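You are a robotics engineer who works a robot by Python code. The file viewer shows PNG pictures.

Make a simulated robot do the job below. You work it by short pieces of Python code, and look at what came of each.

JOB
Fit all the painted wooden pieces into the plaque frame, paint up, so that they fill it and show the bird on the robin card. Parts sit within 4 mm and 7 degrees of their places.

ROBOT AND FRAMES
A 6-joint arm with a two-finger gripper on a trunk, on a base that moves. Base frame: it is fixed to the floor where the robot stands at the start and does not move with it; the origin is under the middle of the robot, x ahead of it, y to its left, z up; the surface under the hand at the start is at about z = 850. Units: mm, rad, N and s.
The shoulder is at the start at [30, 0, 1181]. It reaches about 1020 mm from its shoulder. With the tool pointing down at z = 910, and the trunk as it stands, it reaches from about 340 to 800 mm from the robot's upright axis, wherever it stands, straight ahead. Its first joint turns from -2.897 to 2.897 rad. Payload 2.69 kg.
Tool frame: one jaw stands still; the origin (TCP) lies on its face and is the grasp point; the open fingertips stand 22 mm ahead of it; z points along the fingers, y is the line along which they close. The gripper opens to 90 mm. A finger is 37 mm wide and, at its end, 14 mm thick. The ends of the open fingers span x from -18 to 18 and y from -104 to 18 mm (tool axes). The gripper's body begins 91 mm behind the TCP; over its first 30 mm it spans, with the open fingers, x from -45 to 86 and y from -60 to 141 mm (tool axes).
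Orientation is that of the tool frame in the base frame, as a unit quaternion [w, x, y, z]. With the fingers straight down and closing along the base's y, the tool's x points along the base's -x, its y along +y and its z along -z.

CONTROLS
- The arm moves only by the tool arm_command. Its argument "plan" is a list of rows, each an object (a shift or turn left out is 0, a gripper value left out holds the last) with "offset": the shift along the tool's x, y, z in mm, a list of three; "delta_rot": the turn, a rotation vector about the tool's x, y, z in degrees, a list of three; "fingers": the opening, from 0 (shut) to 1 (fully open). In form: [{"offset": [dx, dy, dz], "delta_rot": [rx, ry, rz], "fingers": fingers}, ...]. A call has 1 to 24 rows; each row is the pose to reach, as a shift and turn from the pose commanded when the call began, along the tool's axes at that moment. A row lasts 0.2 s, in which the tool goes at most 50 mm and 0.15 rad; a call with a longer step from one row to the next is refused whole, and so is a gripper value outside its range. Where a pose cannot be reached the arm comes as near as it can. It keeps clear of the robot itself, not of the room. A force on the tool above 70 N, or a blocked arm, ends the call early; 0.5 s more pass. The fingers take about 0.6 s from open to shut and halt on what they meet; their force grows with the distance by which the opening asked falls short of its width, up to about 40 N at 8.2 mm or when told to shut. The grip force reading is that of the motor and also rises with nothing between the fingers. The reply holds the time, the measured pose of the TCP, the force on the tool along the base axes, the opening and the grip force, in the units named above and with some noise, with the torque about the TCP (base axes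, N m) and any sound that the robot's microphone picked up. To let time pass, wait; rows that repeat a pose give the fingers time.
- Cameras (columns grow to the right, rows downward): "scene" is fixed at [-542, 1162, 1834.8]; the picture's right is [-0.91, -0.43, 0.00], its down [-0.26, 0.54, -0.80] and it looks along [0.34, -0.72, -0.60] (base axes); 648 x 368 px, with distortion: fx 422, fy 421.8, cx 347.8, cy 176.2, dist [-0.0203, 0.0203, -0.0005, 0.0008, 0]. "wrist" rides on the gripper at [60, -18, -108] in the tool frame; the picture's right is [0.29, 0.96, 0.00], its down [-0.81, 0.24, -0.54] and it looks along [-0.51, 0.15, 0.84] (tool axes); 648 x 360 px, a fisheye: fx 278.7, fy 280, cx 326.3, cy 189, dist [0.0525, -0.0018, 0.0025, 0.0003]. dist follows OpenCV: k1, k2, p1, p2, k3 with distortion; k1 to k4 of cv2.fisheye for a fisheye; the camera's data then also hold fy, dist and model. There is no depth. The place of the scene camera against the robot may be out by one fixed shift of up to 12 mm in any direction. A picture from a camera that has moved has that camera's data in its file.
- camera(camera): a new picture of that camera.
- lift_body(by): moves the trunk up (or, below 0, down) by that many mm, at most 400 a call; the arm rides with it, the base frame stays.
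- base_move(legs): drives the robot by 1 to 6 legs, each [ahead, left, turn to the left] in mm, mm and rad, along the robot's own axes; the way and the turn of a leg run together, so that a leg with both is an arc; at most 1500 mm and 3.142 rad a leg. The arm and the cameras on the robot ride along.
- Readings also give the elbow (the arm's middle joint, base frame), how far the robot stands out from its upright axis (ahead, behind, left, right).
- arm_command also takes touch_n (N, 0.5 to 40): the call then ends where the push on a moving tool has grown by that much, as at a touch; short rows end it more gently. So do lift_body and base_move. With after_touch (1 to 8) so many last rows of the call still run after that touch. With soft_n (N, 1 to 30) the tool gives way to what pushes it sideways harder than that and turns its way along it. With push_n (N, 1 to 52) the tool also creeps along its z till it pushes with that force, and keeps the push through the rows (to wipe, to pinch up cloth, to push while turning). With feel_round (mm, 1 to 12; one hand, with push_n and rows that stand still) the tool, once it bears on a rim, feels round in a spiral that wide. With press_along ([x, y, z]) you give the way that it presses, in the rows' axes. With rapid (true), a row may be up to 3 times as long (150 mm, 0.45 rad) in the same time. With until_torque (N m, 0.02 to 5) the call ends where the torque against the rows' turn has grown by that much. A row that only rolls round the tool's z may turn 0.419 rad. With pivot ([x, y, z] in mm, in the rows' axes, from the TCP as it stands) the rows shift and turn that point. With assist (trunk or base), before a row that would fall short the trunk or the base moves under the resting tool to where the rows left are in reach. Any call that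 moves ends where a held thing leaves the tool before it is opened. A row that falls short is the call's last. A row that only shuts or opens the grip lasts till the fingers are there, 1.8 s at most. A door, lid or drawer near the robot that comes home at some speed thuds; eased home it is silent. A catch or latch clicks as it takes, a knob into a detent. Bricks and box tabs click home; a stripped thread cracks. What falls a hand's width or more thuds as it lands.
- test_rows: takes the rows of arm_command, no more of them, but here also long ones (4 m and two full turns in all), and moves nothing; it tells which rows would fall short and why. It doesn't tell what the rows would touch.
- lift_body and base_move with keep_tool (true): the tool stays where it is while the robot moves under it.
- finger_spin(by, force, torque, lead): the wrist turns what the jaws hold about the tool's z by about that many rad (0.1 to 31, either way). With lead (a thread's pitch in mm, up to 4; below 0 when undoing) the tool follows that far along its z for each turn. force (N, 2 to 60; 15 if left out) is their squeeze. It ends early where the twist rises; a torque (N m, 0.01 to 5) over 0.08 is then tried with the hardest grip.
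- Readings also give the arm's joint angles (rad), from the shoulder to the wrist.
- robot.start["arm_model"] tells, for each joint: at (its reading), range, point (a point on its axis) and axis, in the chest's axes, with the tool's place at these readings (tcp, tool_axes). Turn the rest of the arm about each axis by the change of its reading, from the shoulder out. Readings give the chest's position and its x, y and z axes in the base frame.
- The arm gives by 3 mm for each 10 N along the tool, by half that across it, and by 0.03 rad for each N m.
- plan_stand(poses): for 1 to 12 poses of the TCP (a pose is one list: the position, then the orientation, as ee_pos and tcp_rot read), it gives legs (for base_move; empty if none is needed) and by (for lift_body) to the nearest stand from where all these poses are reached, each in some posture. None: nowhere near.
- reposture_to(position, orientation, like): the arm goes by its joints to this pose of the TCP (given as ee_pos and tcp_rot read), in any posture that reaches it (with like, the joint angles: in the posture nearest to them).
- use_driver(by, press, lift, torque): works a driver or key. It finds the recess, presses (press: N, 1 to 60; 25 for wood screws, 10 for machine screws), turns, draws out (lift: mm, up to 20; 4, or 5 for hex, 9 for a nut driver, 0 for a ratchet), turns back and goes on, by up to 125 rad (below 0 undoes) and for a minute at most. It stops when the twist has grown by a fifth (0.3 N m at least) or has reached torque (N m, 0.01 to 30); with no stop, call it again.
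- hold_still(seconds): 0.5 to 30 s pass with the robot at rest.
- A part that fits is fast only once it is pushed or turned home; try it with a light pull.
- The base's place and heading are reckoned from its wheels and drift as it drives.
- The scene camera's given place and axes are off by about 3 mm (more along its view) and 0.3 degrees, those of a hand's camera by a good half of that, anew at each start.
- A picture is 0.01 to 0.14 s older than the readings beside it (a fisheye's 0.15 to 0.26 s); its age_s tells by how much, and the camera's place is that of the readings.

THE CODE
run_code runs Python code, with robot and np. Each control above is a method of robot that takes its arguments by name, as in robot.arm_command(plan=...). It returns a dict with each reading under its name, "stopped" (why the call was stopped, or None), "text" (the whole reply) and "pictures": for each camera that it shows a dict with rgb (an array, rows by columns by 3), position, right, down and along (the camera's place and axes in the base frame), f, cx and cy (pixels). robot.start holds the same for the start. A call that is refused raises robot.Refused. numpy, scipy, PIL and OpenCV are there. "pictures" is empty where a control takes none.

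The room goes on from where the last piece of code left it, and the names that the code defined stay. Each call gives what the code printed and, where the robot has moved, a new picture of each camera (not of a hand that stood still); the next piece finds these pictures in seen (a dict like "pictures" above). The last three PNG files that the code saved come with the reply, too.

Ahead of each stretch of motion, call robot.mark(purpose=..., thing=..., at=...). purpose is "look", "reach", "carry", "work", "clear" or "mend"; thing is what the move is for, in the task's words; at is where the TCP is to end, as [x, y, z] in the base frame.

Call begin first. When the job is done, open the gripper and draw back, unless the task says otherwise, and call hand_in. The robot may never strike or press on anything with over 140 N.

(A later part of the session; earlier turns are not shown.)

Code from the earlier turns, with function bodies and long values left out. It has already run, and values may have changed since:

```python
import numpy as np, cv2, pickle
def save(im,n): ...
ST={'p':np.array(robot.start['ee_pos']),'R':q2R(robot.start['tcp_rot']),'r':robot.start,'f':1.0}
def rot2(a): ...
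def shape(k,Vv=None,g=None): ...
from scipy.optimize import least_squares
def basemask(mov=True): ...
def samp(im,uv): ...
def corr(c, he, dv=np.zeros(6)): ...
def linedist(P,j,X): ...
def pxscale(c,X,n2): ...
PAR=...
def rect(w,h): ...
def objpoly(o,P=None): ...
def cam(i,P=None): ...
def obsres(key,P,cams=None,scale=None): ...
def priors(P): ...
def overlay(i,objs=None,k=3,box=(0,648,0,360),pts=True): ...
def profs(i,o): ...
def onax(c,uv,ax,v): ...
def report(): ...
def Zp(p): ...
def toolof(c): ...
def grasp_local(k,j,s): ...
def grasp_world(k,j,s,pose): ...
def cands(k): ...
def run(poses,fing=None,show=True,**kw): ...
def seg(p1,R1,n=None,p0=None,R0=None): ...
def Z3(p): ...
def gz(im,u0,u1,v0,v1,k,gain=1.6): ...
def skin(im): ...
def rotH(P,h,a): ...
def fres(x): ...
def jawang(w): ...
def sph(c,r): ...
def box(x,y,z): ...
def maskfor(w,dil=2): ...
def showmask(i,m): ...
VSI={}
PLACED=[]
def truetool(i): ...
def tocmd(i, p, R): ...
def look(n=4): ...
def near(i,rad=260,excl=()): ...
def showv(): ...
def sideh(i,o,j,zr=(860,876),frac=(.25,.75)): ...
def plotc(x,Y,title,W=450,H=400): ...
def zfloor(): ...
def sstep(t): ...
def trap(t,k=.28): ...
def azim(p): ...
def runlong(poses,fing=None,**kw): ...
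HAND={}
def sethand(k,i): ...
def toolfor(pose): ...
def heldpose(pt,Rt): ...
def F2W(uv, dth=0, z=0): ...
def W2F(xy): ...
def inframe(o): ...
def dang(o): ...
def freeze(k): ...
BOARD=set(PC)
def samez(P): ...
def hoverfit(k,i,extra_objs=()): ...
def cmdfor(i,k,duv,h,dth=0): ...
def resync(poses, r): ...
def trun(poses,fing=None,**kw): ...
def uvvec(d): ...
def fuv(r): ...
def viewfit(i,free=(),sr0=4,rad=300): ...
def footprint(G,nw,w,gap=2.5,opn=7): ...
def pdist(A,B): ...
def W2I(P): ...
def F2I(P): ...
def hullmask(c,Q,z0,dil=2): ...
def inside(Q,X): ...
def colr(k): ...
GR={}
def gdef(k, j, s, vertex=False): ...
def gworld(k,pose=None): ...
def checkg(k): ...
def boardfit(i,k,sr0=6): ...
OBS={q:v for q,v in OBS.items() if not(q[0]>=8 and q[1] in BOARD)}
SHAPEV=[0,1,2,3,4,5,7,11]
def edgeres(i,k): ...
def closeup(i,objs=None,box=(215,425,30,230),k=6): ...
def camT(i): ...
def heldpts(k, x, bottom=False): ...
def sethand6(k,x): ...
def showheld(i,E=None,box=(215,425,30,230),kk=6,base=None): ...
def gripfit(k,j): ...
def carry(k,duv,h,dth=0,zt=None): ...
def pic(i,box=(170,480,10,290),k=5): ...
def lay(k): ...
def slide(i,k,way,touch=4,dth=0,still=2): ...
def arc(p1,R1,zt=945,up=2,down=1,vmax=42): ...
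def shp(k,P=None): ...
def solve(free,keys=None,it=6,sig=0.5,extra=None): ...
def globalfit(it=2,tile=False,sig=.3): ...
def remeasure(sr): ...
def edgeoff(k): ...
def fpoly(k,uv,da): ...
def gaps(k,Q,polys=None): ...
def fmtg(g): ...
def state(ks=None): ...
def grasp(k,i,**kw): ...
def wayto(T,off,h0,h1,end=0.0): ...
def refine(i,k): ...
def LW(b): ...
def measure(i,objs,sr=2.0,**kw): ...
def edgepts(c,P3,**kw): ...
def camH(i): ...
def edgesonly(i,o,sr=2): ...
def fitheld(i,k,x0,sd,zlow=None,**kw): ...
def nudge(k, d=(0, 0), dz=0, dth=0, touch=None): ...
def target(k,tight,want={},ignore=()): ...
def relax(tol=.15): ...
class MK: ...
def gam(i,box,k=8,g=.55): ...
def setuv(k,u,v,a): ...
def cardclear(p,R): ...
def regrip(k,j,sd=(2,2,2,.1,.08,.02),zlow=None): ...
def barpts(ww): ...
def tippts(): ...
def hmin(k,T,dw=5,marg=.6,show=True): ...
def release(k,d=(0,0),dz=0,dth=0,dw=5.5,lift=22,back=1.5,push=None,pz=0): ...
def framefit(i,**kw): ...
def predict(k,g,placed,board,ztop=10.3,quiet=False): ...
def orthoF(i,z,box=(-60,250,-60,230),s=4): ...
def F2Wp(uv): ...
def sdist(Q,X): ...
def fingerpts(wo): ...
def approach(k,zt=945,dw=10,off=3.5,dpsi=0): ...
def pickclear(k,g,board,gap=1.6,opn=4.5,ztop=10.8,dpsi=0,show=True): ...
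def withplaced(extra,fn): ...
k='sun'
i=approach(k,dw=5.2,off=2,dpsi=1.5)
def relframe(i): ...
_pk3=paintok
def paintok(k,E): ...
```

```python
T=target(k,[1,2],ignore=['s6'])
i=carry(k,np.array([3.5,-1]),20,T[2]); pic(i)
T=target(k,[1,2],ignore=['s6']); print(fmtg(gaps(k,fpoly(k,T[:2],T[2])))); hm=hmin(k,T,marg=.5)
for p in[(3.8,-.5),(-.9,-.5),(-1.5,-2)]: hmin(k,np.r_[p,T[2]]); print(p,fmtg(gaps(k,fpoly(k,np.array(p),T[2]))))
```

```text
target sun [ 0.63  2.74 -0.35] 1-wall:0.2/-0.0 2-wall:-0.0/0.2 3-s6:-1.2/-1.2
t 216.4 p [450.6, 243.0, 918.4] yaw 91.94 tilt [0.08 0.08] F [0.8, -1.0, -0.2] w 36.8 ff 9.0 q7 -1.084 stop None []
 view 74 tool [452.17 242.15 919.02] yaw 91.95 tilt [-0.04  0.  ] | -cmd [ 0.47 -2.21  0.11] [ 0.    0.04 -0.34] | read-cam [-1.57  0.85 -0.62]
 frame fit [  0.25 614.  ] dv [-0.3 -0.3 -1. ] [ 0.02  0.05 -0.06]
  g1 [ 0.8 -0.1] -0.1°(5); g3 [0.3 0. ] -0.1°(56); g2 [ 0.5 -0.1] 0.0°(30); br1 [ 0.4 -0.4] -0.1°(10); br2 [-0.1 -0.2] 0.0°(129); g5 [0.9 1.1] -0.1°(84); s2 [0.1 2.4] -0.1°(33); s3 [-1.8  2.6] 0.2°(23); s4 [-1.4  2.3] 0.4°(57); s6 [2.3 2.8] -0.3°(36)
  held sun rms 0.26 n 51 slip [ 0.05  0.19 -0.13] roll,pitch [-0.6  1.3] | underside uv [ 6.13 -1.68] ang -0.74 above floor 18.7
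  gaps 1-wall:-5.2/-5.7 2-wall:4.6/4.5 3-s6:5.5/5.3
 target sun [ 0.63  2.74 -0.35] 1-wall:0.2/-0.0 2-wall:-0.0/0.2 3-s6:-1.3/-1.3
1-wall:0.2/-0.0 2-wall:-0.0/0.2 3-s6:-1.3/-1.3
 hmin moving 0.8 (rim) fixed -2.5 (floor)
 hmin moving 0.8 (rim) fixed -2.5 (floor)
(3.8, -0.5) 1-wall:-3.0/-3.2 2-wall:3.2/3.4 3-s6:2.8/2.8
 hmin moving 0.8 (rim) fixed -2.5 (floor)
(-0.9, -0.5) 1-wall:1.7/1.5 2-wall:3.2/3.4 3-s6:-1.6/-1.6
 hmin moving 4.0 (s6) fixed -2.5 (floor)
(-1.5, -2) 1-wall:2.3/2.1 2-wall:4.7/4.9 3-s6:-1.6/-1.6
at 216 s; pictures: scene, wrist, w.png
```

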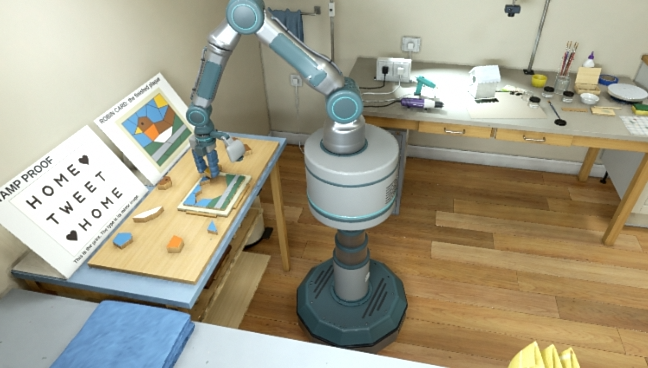

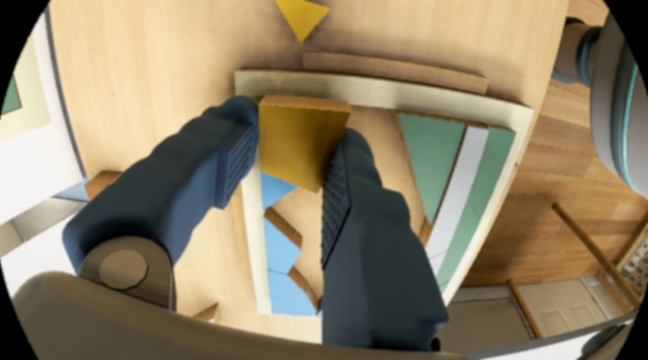

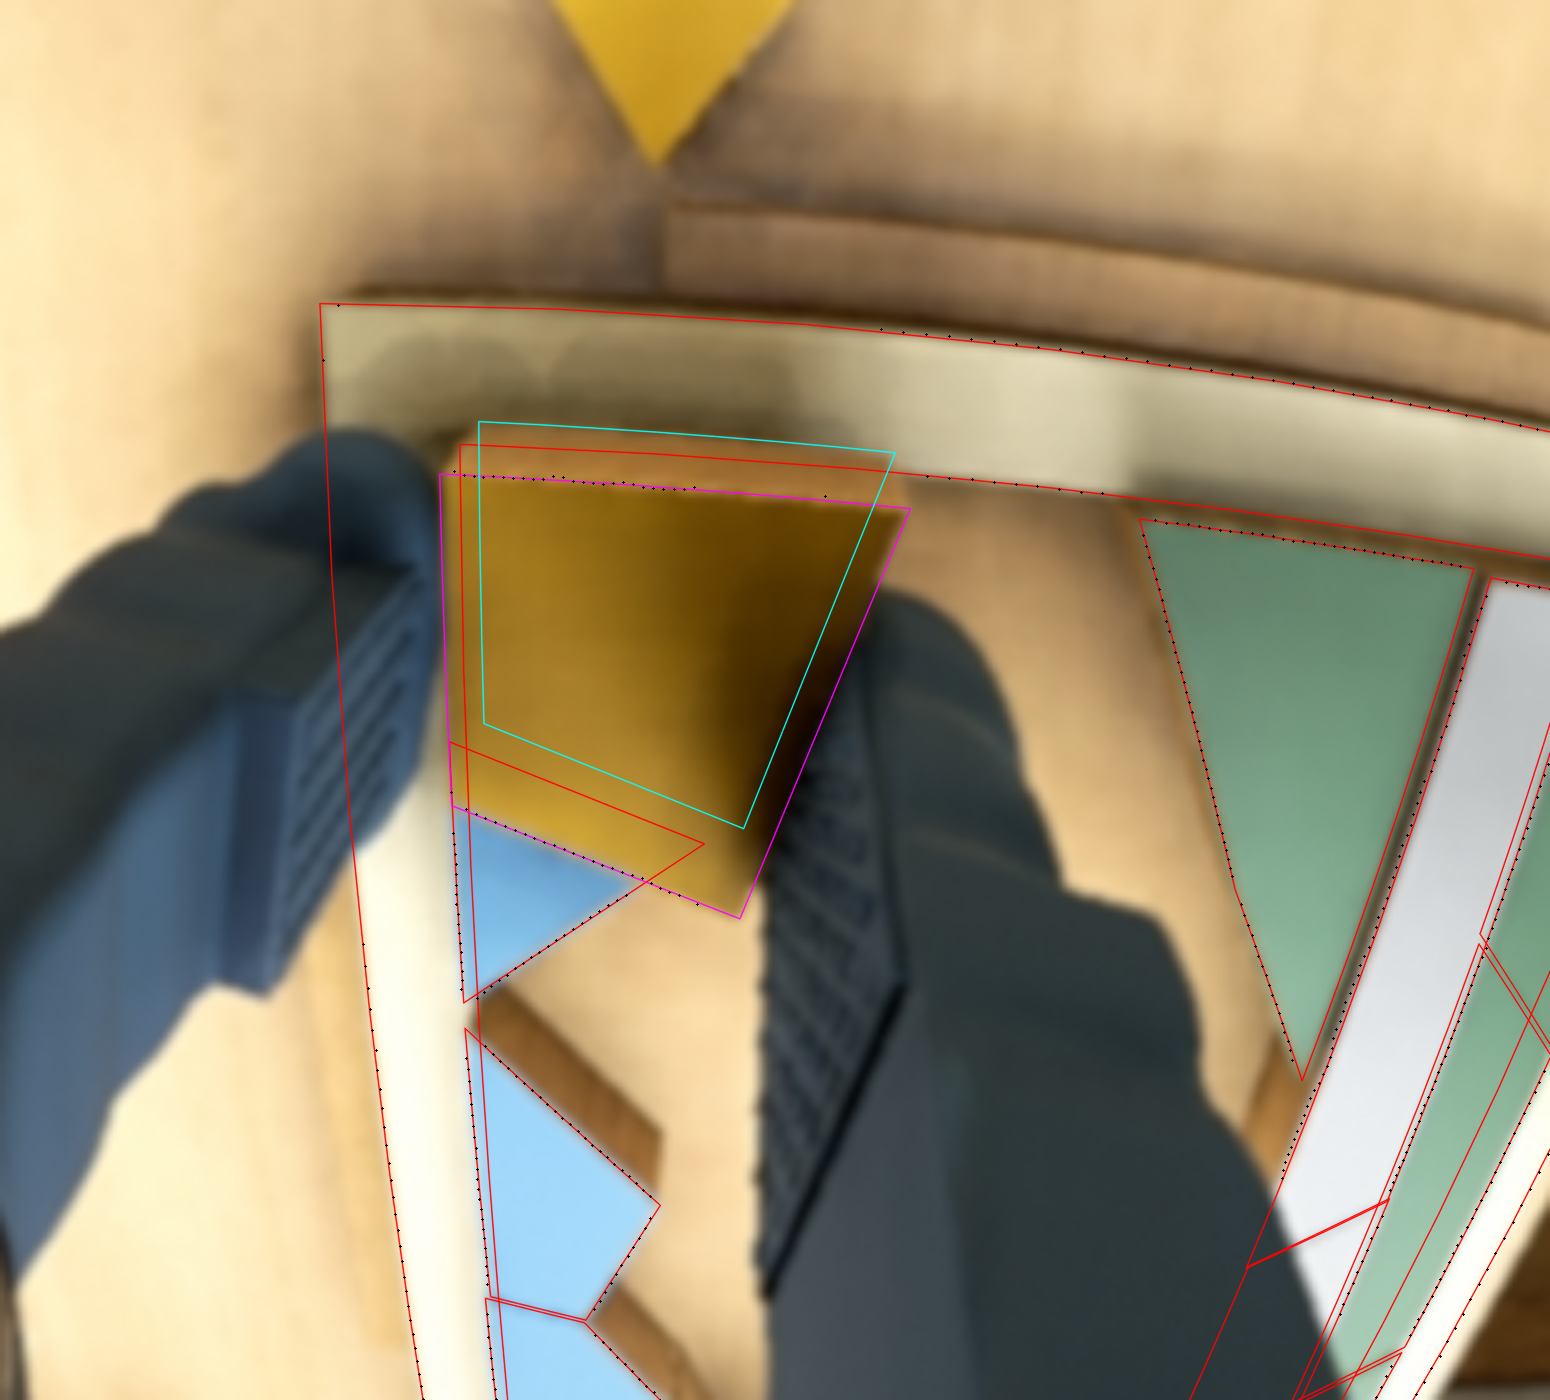

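```python
a=T[2]
i=slide(i,k,[((5,-1.3),16.5,a),((4.2,-1),13,a),((3.6,-.8),11.3,a),((1.5,-.6),10.8,a),((-.2,-.5),10.4,a),((-.7,-.5),10.2,a)],still=1); pic(i)
```

```text
t 218.0 p [449.9, 248.7, 910.1] yaw 92.43 tilt [-0.08  0.08] F [-0.1, -0.5, 0.4] w 36.8 ff 8.3 q7 -1.08 stop None []
  F uvz [ 0.46 -0.22  0.4 ] T [-0.02, 0.06, 0.01]
 view 75 tool [452.21 248.72 908.66] yaw 92.44 tilt [-0.23 -0.13] | -cmd [ 1.05 -2.46 -1.75] [-0.11  0.32 -0.24] | read-cam [-2.31 -0.02  1.44]
 frame fit [  0.26 674.  ] dv [-0.5 -0.5  0.2] [ 0.11  0.01 -0.07]
  g1 [ 0.8 -0.1] -0.1°(7); g3 [0.3 0. ] -0.1°(58); g2 [ 0.5 -0.1] 0.0°(32); br1 [ 0.4 -0.4] -0.1°(13); br2 [-0.1 -0.2] 0.0°(141); g5 [1.  1.1] -0.1°(89); s2 [0.1 2.4] -0.1°(36); s3 [-1.7  2.5] 0.2°(23); s4 [-1.2  2.3] 0.4°(61); s6 [1.7 2.6] -0.2°(38)
  held sun rms 0.32 n 54 slip [-0.08  0.09  0.14] roll,pitch [-0.7  1.1] | underside uv [-0.34 -0.28] ang -0.27 above floor 9.8
  gaps 1-wall:1.1/1.0 2-wall:3.0/3.2 3-s6:-0.7/-0.7
at 218 s; pictures: scene, wrist, w.png
```

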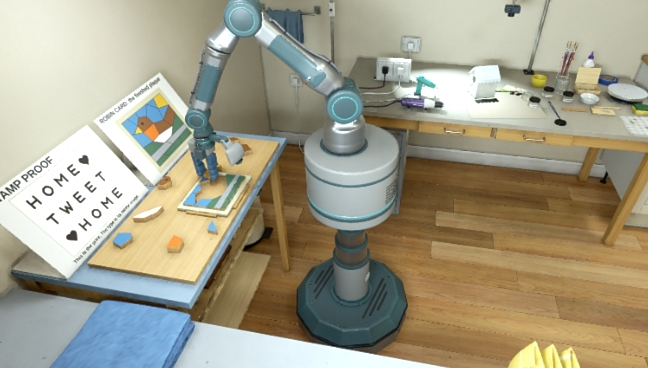

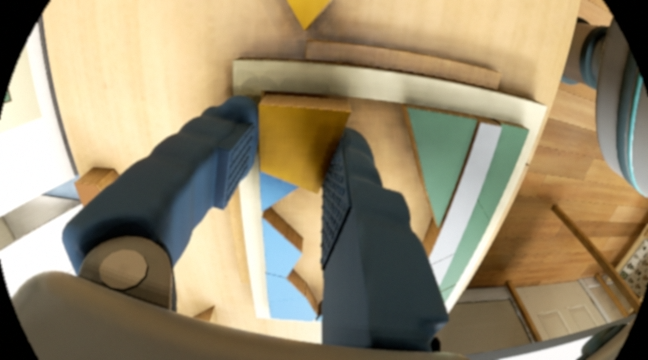

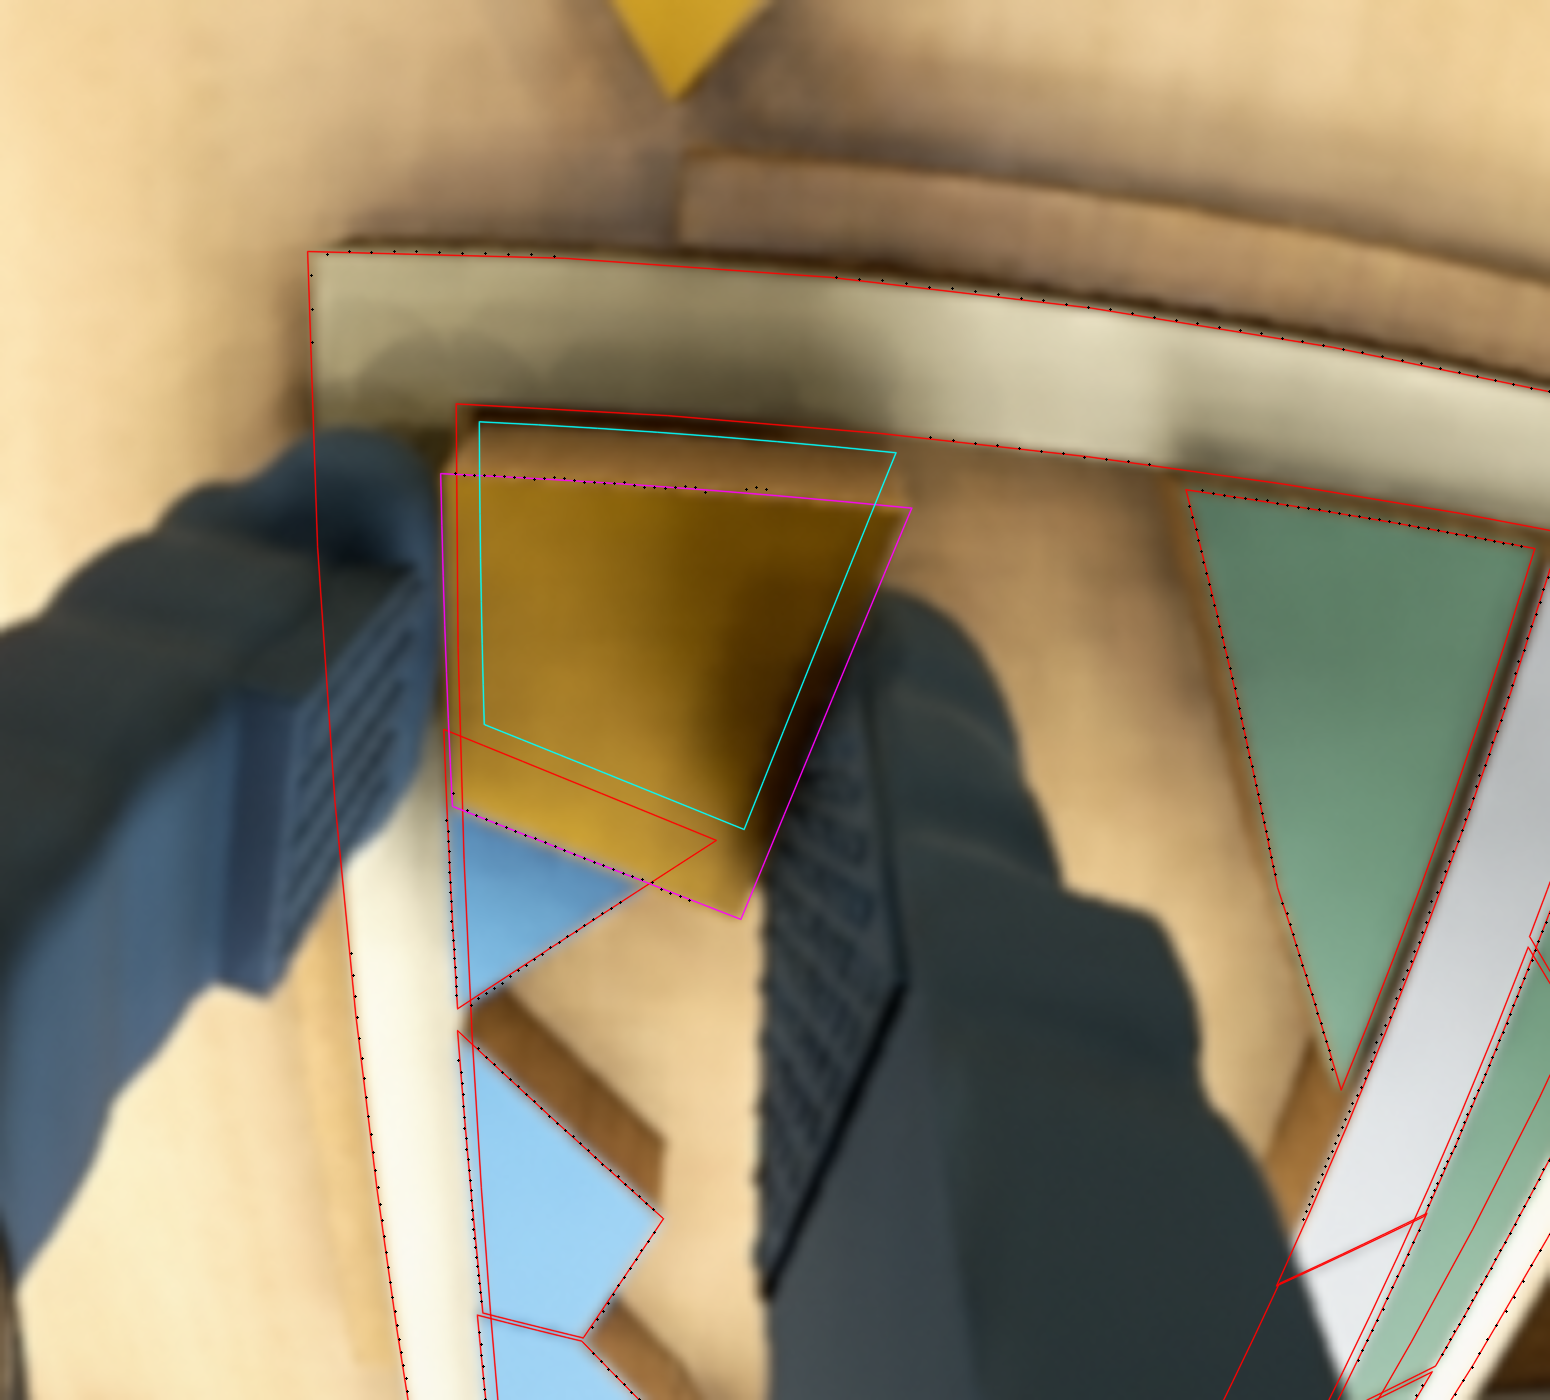

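```python
i=slide(i,k,[((-.6,-.3),7.5,a),((-.6,-.1),4.5,a),((-.3,.6),2.9,a),((.3,1.9),2.4,a),((.8,2.9),2.2,a),((.9,3.2),2.2,a)],still=1); pic(i)
```

```text
t 219.6 p [453.5, 249.2, 901.4] yaw 92.59 tilt [0.24 0.09] F [0.0, 0.1, -0.5] w 36.8 ff 8.4 q7 -1.082 stop None []
  F uvz [-0.1   0.02 -0.5 ] T [-0.01, 0.06, 0.0]
 view 76 tool [456.77 248.01 901.57] yaw 92.50 tilt [0.2  0.04] | -cmd [ 1.97 -2.83 -1.15] [ 0.03  0.14 -0.11] | read-cam [-3.27  1.19 -0.17]
 frame fit [  0.3 708. ] dv [-1.9  0.2 -0.6] [ 0.15  0.11 -0.15]
  g1 [ 0.8 -0.1] -0.1°(9); g3 [0.3 0. ] -0.1°(59); g2 [ 0.5 -0.1] 0.0°(32); br1 [ 0.4 -0.4] -0.1°(15); br2 [-0.1 -0.2] 0.0°(148); g5 [1.  1.1] -0.1°(91); s2 [0.1 2.4] -0.1°(32); s3 [-1.7  2.5] 0.2°(23); s4 [-1.1  2.3] 0.3°(62); s6 [0.8 2.6] -0.2°(47)
  held sun rms 0.14 n 54 slip [-0.03 -0.06  0.03] roll,pitch [-0.4  0.8] | underside uv [0.28 2.79] ang -0.34 above floor 2.3
  gaps 1-wall:0.5/0.3 2-wall:-0.1/0.1 3-s6:-0.3/-0.4
at 220 s; pictures: scene, wrist, w.png
```

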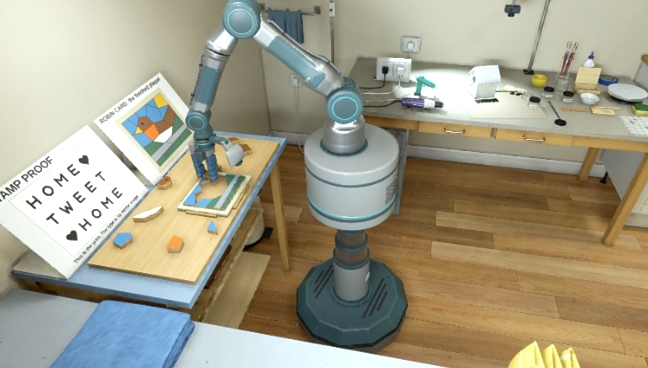

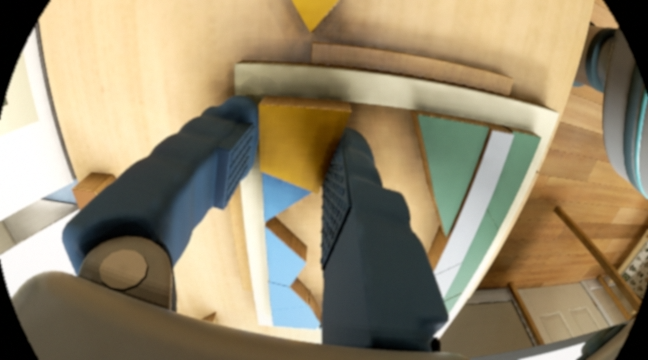

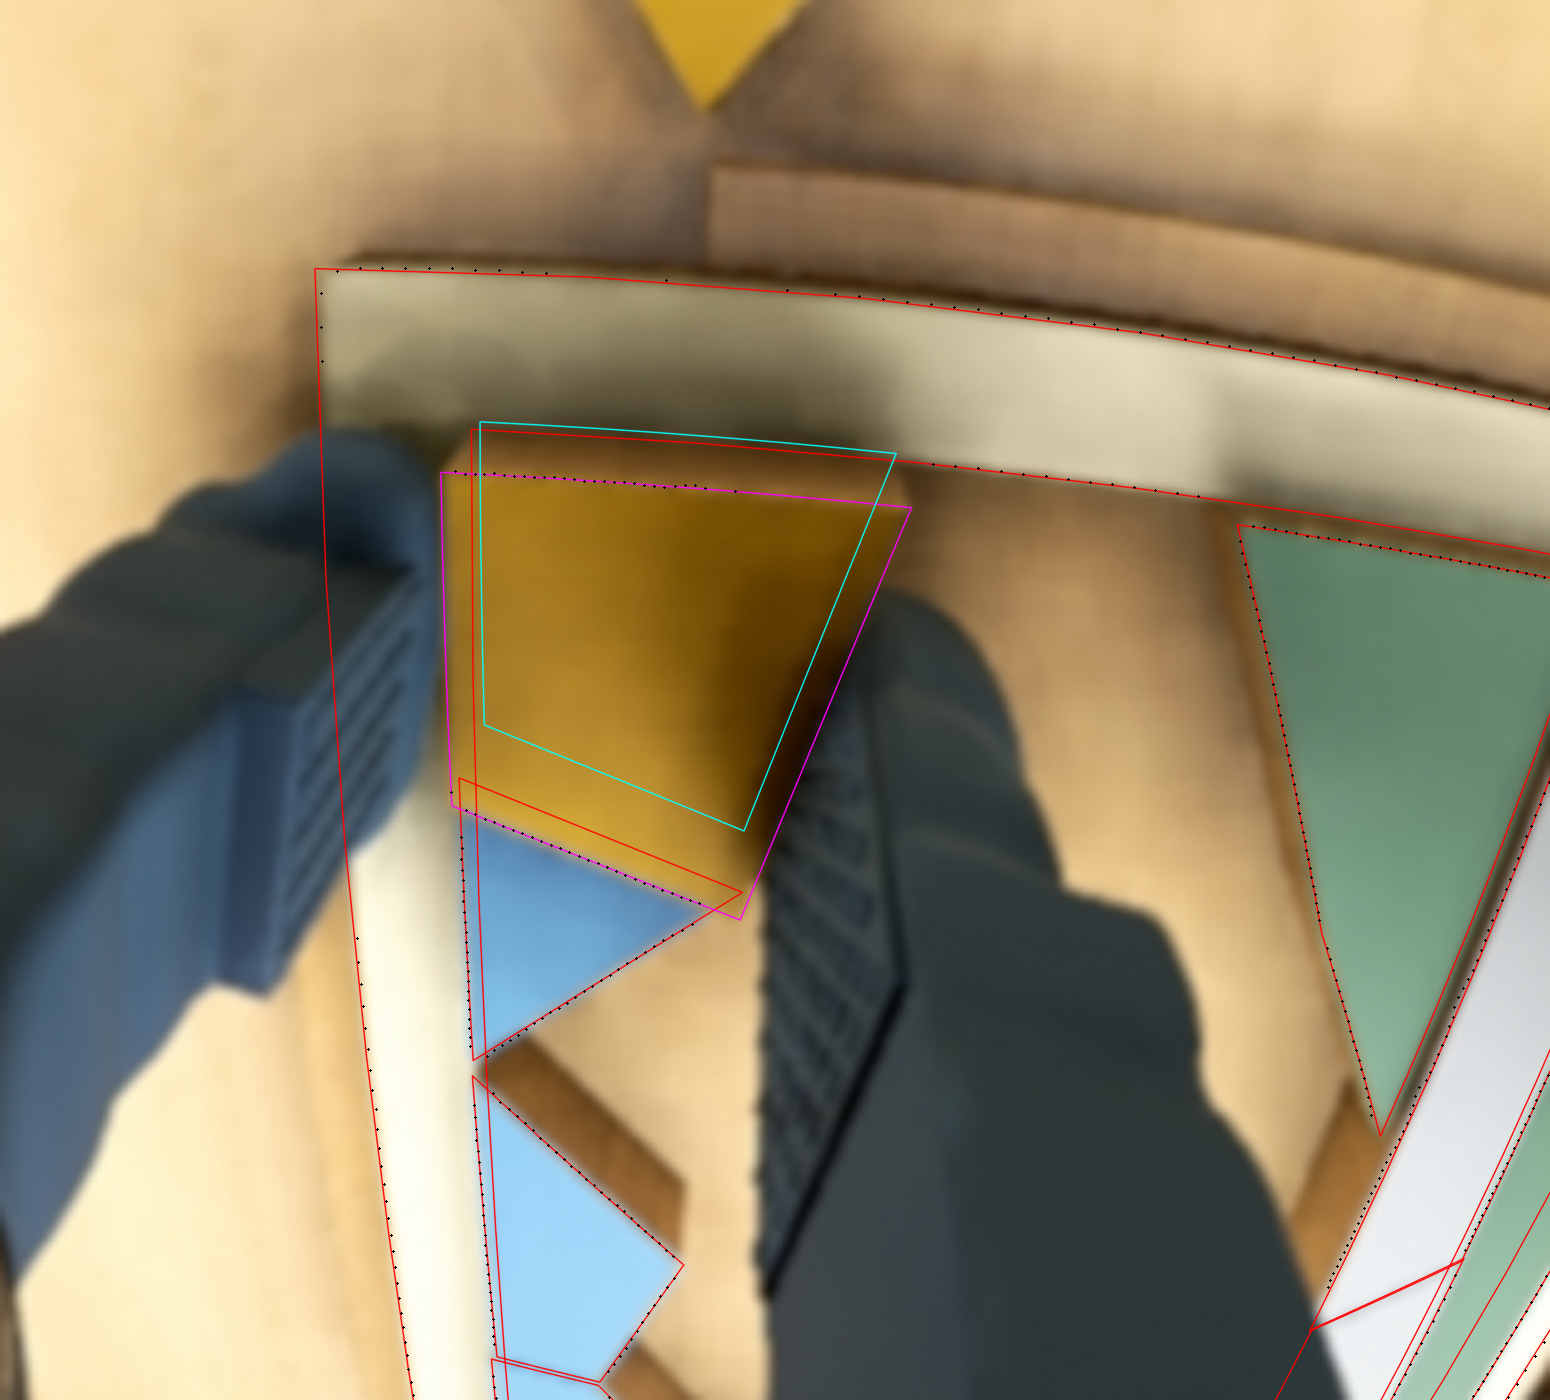

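```python
i=release(k,dw=5); pic(i); state(['s4','s6','sun'])
P=list(PLACED)
for g in[(0,27),(0,30),(0,27,True),(2,3),(1,40),(1,40,True)]: predict('s7',g,P,BOARD)
for g in[(3,7),(3,12),(3,7,True),(1,5),(2,38),(0,20)]: predict('tail',g,P+['s7'],BOARD)
for g in[(3,7),(3,12),(3,7,True),(1,5),(2,38),(2,45),(0,20)]: predict('tail',g,P,BOARD)
for g in[(0,27),(0,27,True),(2,3),(1,40),(1,40,True)]: predict('s7',g,P+['tail'],BOARD)
```

```text
t 221.4 p [451.1, 249.9, 924.1] yaw 92.59 tilt [0.24 0.09] F [-0.4, 0.8, -0.2] w 41.4 ff 0.1 q7 -1.079 stop None []
 view 77 tool [453.55 249.15 924.19] yaw 92.47 tilt [0.17 0.05] | -cmd [ 0.26 -1.62 -0.53] [ 0.05  0.16 -0.14] | read-cam [-2.45  0.75 -0.09]
 frame fit [  0.3 771. ] dv [-0.9 -1.2 -0.5] [ 0.04  0.02 -0.07]
  g1 [ 0.8 -0.1] -0.1°(7); g3 [0.3 0. ] -0.1°(55); g2 [ 0.5 -0.1] 0.0°(31); br1 [ 0.4 -0.4] -0.1°(14); br2 [-0.1 -0.2] 0.0°(131); g5 [0.9 1. ] -0.1°(84); s2 [0.1 2.4] -0.1°(35); s3 [-1.7  2.4] 0.2°(24); s4 [-1.3  2.2] 0.4°(59); s6 [0.5 2.7] -0.2°(48); sun [1.1 2.8] -0.3°(101)
 frame fit [  0.3 767. ] dv [-1.  -1.2 -0.5] [ 0.04  0.01 -0.07]
  g1 [ 0.8 -0.1] -0.1°(7); g3 [0.3 0. ] -0.1°(55); g2 [ 0.5 -0.1] 0.0°(31); br1 [ 0.4 -0.4] -0.1°(14); br2 [-0.1 -0.2] 0.0°(129); g5 [0.9 1. ] -0.1°(84); s2 [0.1 2.4] -0.1°(35); s3 [-1.8  2.4] 0.1°(24); s4 [-1.4  2.2] 0.4°(59); s6 [0.4 2.7] -0.1°(48); sun [1.1 2.9] -0.3°(99)
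   s4 [-1.4  2.2] 0.4° 2-wall:-0.0/0.6 3-s3:0.7/0.7
   s6 [0.4 2.7] -0.1° 0-sun:0.8/0.8 1-wall:-0.1/0.1
   sun [1.1 2.9] -0.3° 1-wall:-0.4/-0.5 2-wall:-0.2/0.1 3-s6:0.8/0.8
s7     (0, 27)        w 26 | pick r 530 q7  -85 fixed fo 40 moving breast 51 card 275 | place q7  -94 turn   -9 h moving 12.8 sun fixed -0.5 floor
s7     (0, 30)        w 26 | pick r 530 q7  -86 fixed fo 37 moving breast 52 card 273 | place q7  -94 turn   -9 h moving 12.8 sun fixed -0.5 floor
s7     (0, 27, True)  w 26 | pick r 556 q7   94 fixed breast 60 moving fo 34 card 258 | place q7   86 turn   -8 h moving -5.2 floor fixed 17.5 sun
s7     (2, 3)         w 45 | pick r 555 q7   49 fixed breast 58 moving fo 8 card 307 | place q7   41 turn   -8 h moving 10.5 g5 fixed 15.6 sun
s7     (1, 40)        w 36 | pick r 553 q7  129 fixed fo 58 moving fo 51 card 246 | place q7  120 turn   -8 h moving 10.0 g5 fixed 17.5 sun
s7     (1, 40, True)  w 36 | pick r 525 q7  -49 fixed fo 55 moving fo 54 card 285 | place q7  -57 turn   -9 h moving 13.0 sun fixed -0.5 floor
tail   (3, 7)         w 64 | pick r 452 q7  -52 fixed wing 92 moving wing 0 card 210 | place q7   -7 turn   45 h moving 4.3 sun fixed -4.7 floor
tail   (3, 12)        w 64 | pick r 449 q7  -52 fixed wing 92 moving wing 0 card 213 | place q7   -7 turn   45 h moving 3.6 sun fixed -4.7 floor
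tail   (3, 7, True)   w 64 | pick r 504 q7  124 fixed wing 9 moving beak 96 card 171 | place q7  166 turn   42 h moving -13.5 floor fixed 13.3 sun
tail   (1, 5)         w 60 | pick r 482 q7  150 fixed wing 16 moving beak 86 card 225 | place q7 -166 turn -316 h moving -12.2 floor fixed 3.1 rim
tail   (2, 38)        w 32 | pick r 475 q7   42 fixed wing 49 moving wing 56 card 188 | place q7   86 turn   43 h moving 6.8 g5 fixed 11.3 s7
tail   (0, 20)        w 32 | pick r 453 q7 -146 fixed wing 56 moving wing 52 card 214 | place q7 -100 turn   46 h moving 8.6 sun fixed 11.3 g5
tail   (3, 7)         w 64 | pick r 452 q7  -52 fixed wing 92 moving wing 0 card 210 | place q7   -7 turn   45 h moving 4.3 sun fixed -4.7 floor
tail   (3, 12)        w 64 | pick r 449 q7  -52 fixed wing 92 moving wing 0 card 213 | place q7   -7 turn   45 h moving 3.6 sun fixed -4.7 floor
tail   (3, 7, True)   w 64 | pick r 504 q7  124 fixed wing 9 moving beak 96 card 171 | place q7  166 turn   42 h moving -13.5 floor fixed 13.3 sun
tail   (1, 5)         w 60 | pick r 482 q7  150 fixed wing 16 moving beak 86 card 225 | place q7 -166 turn -316 h moving -12.2 floor fixed 3.1 rim
tail   (2, 38)        w 32 | pick r 475 q7   42 fixed wing 49 moving wing 56 card 188 | place q7   86 turn   43 h moving 6.8 g5 fixed 7.3 sun
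tail   (2, 45)        w 32 | pick r 470 q7   43 fixed wing 56 moving wing 62 card 192 | place q7   86 turn   44 h moving 6.9 br2 fixed -4.7 floor
tail   (0, 20)        w 32 | pick r 453 q7 -146 fixed wing 56 moving wing 52 card 214 | place q7 -100 turn   46 h moving 8.6 sun fixed 11.3 g5
s7     (0, 27)        w 26 | pick r 530 q7  -85 fixed fo 40 moving breast 51 card 275 | place q7  -94 turn   -9 h moving 12.8 sun fixed 19.7 tail
s7     (0, 27, True)  w 26 | pick r 556 q7   94 fixed breast 60 moving fo 34 card 258 | place q7   86 turn   -8 h moving 15.0 tail fixed 17.5 sun
s7     (2, 3)         w 45 | pick r 555 q7   49 fixed breast 58 moving fo 8 card 307 | place q7   41 turn   -8 h moving 14.8 tail fixed 15.6 sun
s7     (1, 40)        w 36 | pick r 553 q7  129 fixed fo 58 moving fo 51 card 246 | place q7  120 turn   -8 h moving 15.2 tail fixed 17.5 sun
s7     (1, 40, True)  w 36 | pick r 525 q7  -49 fixed fo 55 moving fo 54 card 285 | place q7  -57 turn   -9 h moving 13.0 sun fixed 19.7 tail
at 221 s; pictures: scene, wrist, w.png
```

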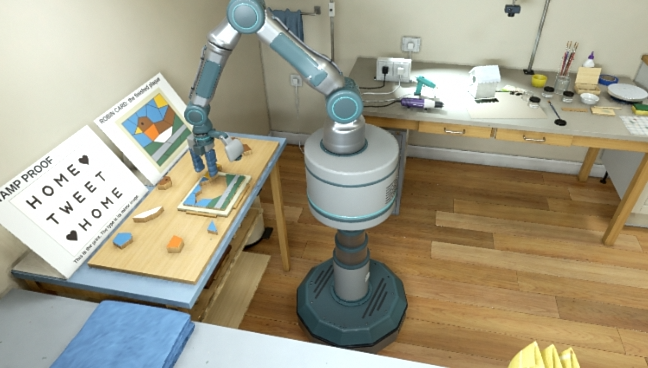

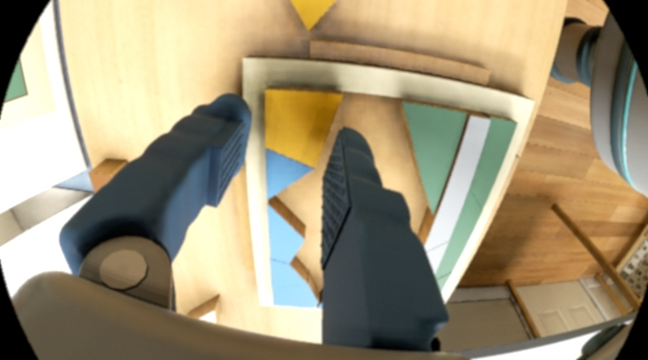

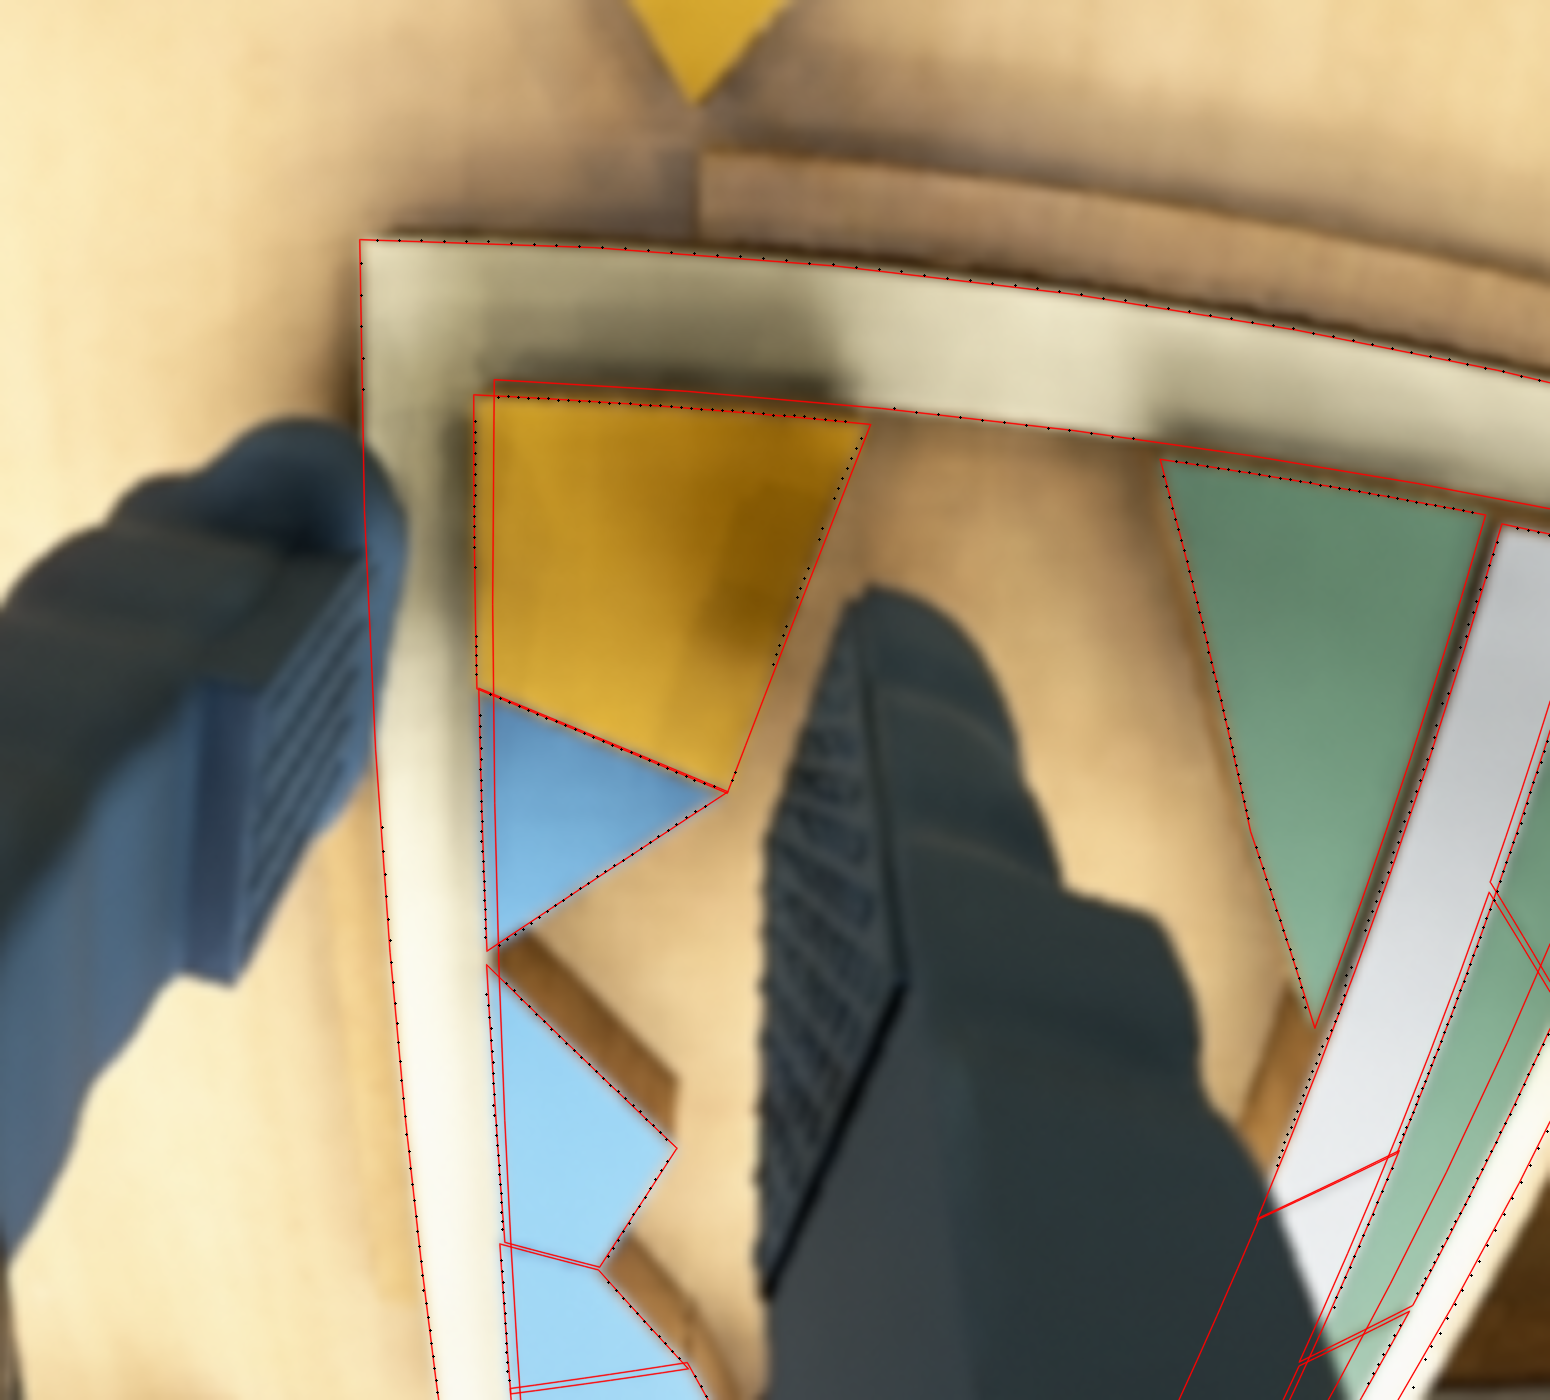

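```python
for g,dp in[((3,7),0),((3,0),0),((3,14),0),((3,17),0),((3,14),-5),((3,14),5)]: pickclear('tail',g,BOARD,gap=2,opn=3,dpsi=dp)
k='s7'; GR[k]=(0,28)
i=approach(k,dw=8,off=3); refine(i,k); save(overlay(i),'w.png')
```

```text
tail (3, 7) 0 w 64.3 q7 -52 moving [('wing', 3.3), ('beak', 137.4)] fixed [('wing', 92.3), ('beak', 98.1)]
tail (3, 0) 0 w 64.3 q7 -51 moving [('wing', 3.4), ('beak', 131.7)] fixed [('beak', 91.2), ('wing', 92.3)]
tail (3, 14) 0 w 64.3 q7 -53 moving [('wing', 3.4)] fixed [('wing', 92.3), ('rightcleat', 114.8)]
tail (3, 17) 0 w 64.3 q7 -53 moving [('wing', 3.4)] fixed [('wing', 92.3), ('rightcleat', 116.9)]
tail (3, 14) -5 w 64.6 q7 -48 moving [('wing', 4.3)] fixed [('wing', 93.6), ('rightcleat', 113.7)]
tail (3, 14) 5 w 66.2 q7 -58 moving [('wing', 2.4)] fixed [('wing', 93.1), ('rightcleat', 113.5)]
t 224.1 p [276.2, 446.8, 915.5] yaw 143.75 tilt [-0.07  0.14] F [0.2, -0.1, -0.9] w 35.0 ff 0.1 q7 -1.447 stop None []
 view 78 tool [278.56 448.62 915.52] yaw 143.63 tilt [-0.09  0.07] | -cmd [ 0.99  0.36 -1.28] [ 0.07  0.09 -0.08] | read-cam [-2.36 -1.82 -0.02]
 fit [   0.3 2511. ] s7 pts 112 edge res mm {0: -0.06, 1: -0.02, 2: -0.03} moved [-0.04  0.01 -0.06] dv [ 1.1 -1.   0. ]
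 in tool [[-30.1, -2.5, 34.6], [33.6, -2.5, 34.5], [-4.4, -28.7, 34.6]]
 global [   0.24 8574.  ] fd [189.99 152.08 220.65 183.04] s7 {0: -0.04, 1: -0.02, 2: -0.08} top 16.0 edge off [[0.0, -0.0], [-0.0, 0.0], [-0.1, -0.0]]
at 224 s; pictures: scene, wrist, w.png
```

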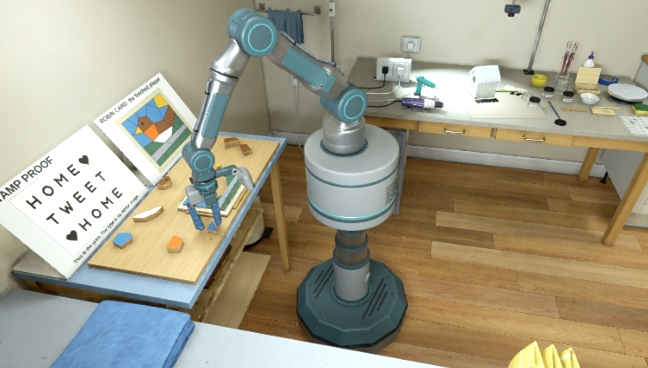

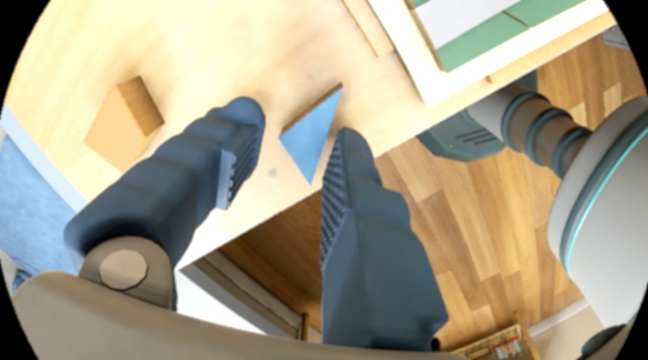

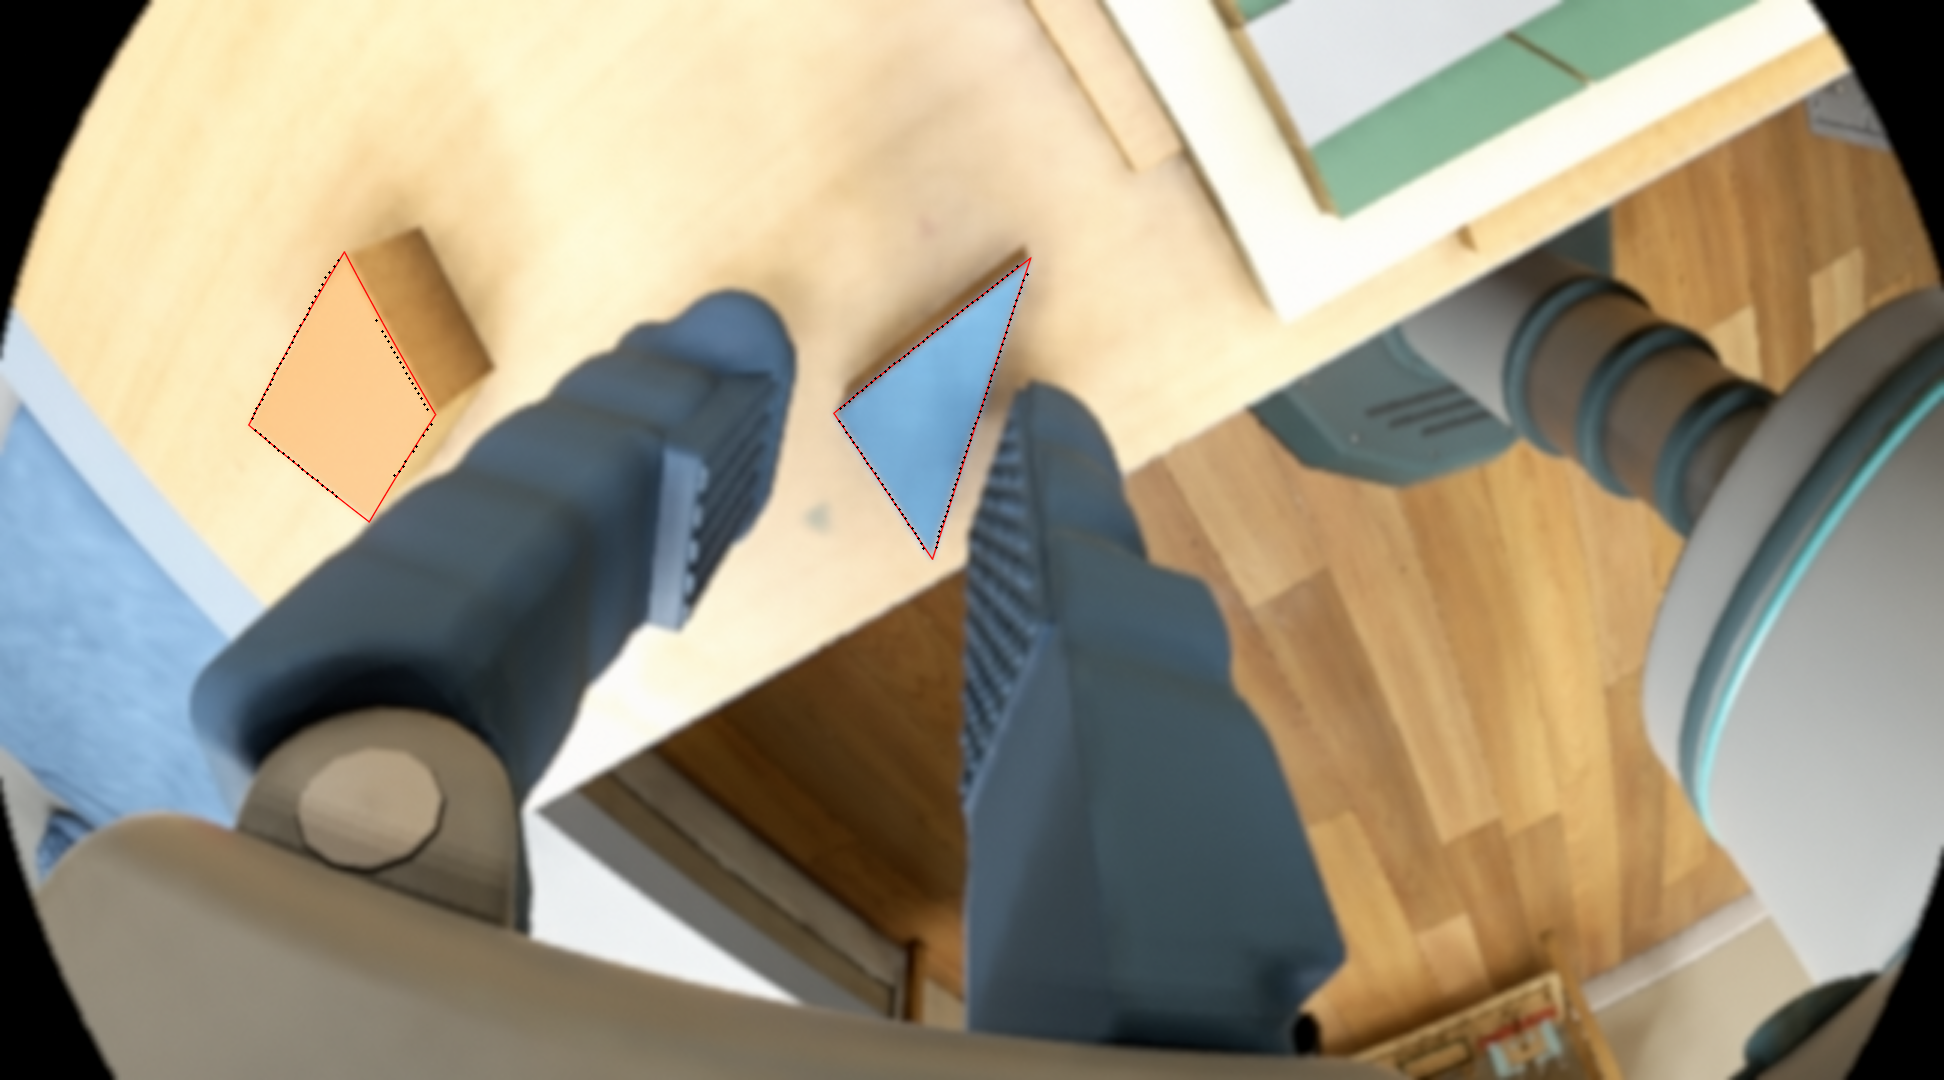

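```python
OBS.pop((78,'breast'),None); globalfit(1)
j=grasp(k,i,ztop=11.2,gap=2,sq=4)
def tgt7(wall=1.3):
    def res(x):
        Q=fpoly('s7',x[:2],x[2]); g=gaps('s7',Q)[(1,'sun')]
        return np.r_[g,PAR['fd'][0]-Q[:,0].max()-wall]
    x=least_squares(res,np.zeros(3)).x; print(' target',x.round(2)); return x
T=tgt7()
if j is not None and 6<ST['r']['finger_force']<16:
    off=np.array([-1,-3.5]); i=carry(k,T[:2]+off,22,T[2]); pic(i); T=tgt7(); hm=hmin(k,T,marg=.5); print(PAR['fd'][0]-fpoly(k,HAND['uv'],HAND['da'])[:,0].max())
```

```text
t 226.5 p [275.7, 447.9, 890.9] yaw 143.75 tilt [0.18 0.18] F [0.0, 0.4, 1.3] w 24.9 ff 11.7 q7 -1.433 stop None []
 view 79 tool [277.97 449.41 891.86] yaw 143.65 tilt [0.19 0.13] | -cmd [ 1.92 -0.49 -1.15] [ 0.16 -0.11  0.05] | read-cam [-2.27 -1.51 -0.96]
 held [ 0.11 79.  ] {0: -0.01, 1: -0.0, 2: -0.01} in tool [[-26.9, 0.8, 10.8], [36.9, 0.8, 10.8], [-1.3, -25.4, 10.9]]
 grip: rms 0.09 n 83 t [  2.58  -6.76 -11.06] roll,pitch [-0.9  0. ] sd [0.15 0.06 0.33] [0.2 0.9 0.6] top z [11.2 11.2 10.8]
 target [-0.32  3.73  0.03]
t 229.4 p [430.9, 250.4, 919.4] yaw 123.79 tilt [-0.1   0.05] F [0.1, -0.3, 0.4] w 24.9 ff 11.9 q7 -1.606 stop None []
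 view 80 tool [433.01 249.97 918.52] yaw 123.80 tilt [ 0.05 -0.06] | -cmd [ 2.22 -1.76 -1.73] [-0.06 -0.05 -0.34] | read-cam [-2.11  0.43  0.88]
 frame fit [  0.33 539.  ] dv [-1.1  0.2  0.9] [0.08 0.07 0.02]
  g1 [ 0.9 -0. ] -0.1°(6); g3 [0.4 0.1] -0.1°(44); br1 [ 0.5 -0.4] -0.1°(38); br2 [-0.  -0.2] 0.0°(55); g4 [ 0.5 -0.3] -0.2°(47); g5 [0.8 1.1] -0.0°(51); s1 [0.1 0. ] -0.2°(75); s2 [0.1 2.5] -0.1°(10); s6 [0.5 2.8] -0.1°(10); sun [1.  2.8] -0.2°(77)
  held s7 rms 0.21 n 83 slip [ 0.24  0.03 -0.32] roll,pitch [-0.8  0.6] | underside uv [0.23 0.76] ang -0.26 above floor 20.7
  gaps 1-sun:2.8/2.5
 target [-0.31  3.54  0.08]
 hmin moving 11.3 (sun) fixed -1.9 (floor)
0.7251022937748246
at 229 s; pictures: scene, wrist, w.png
```

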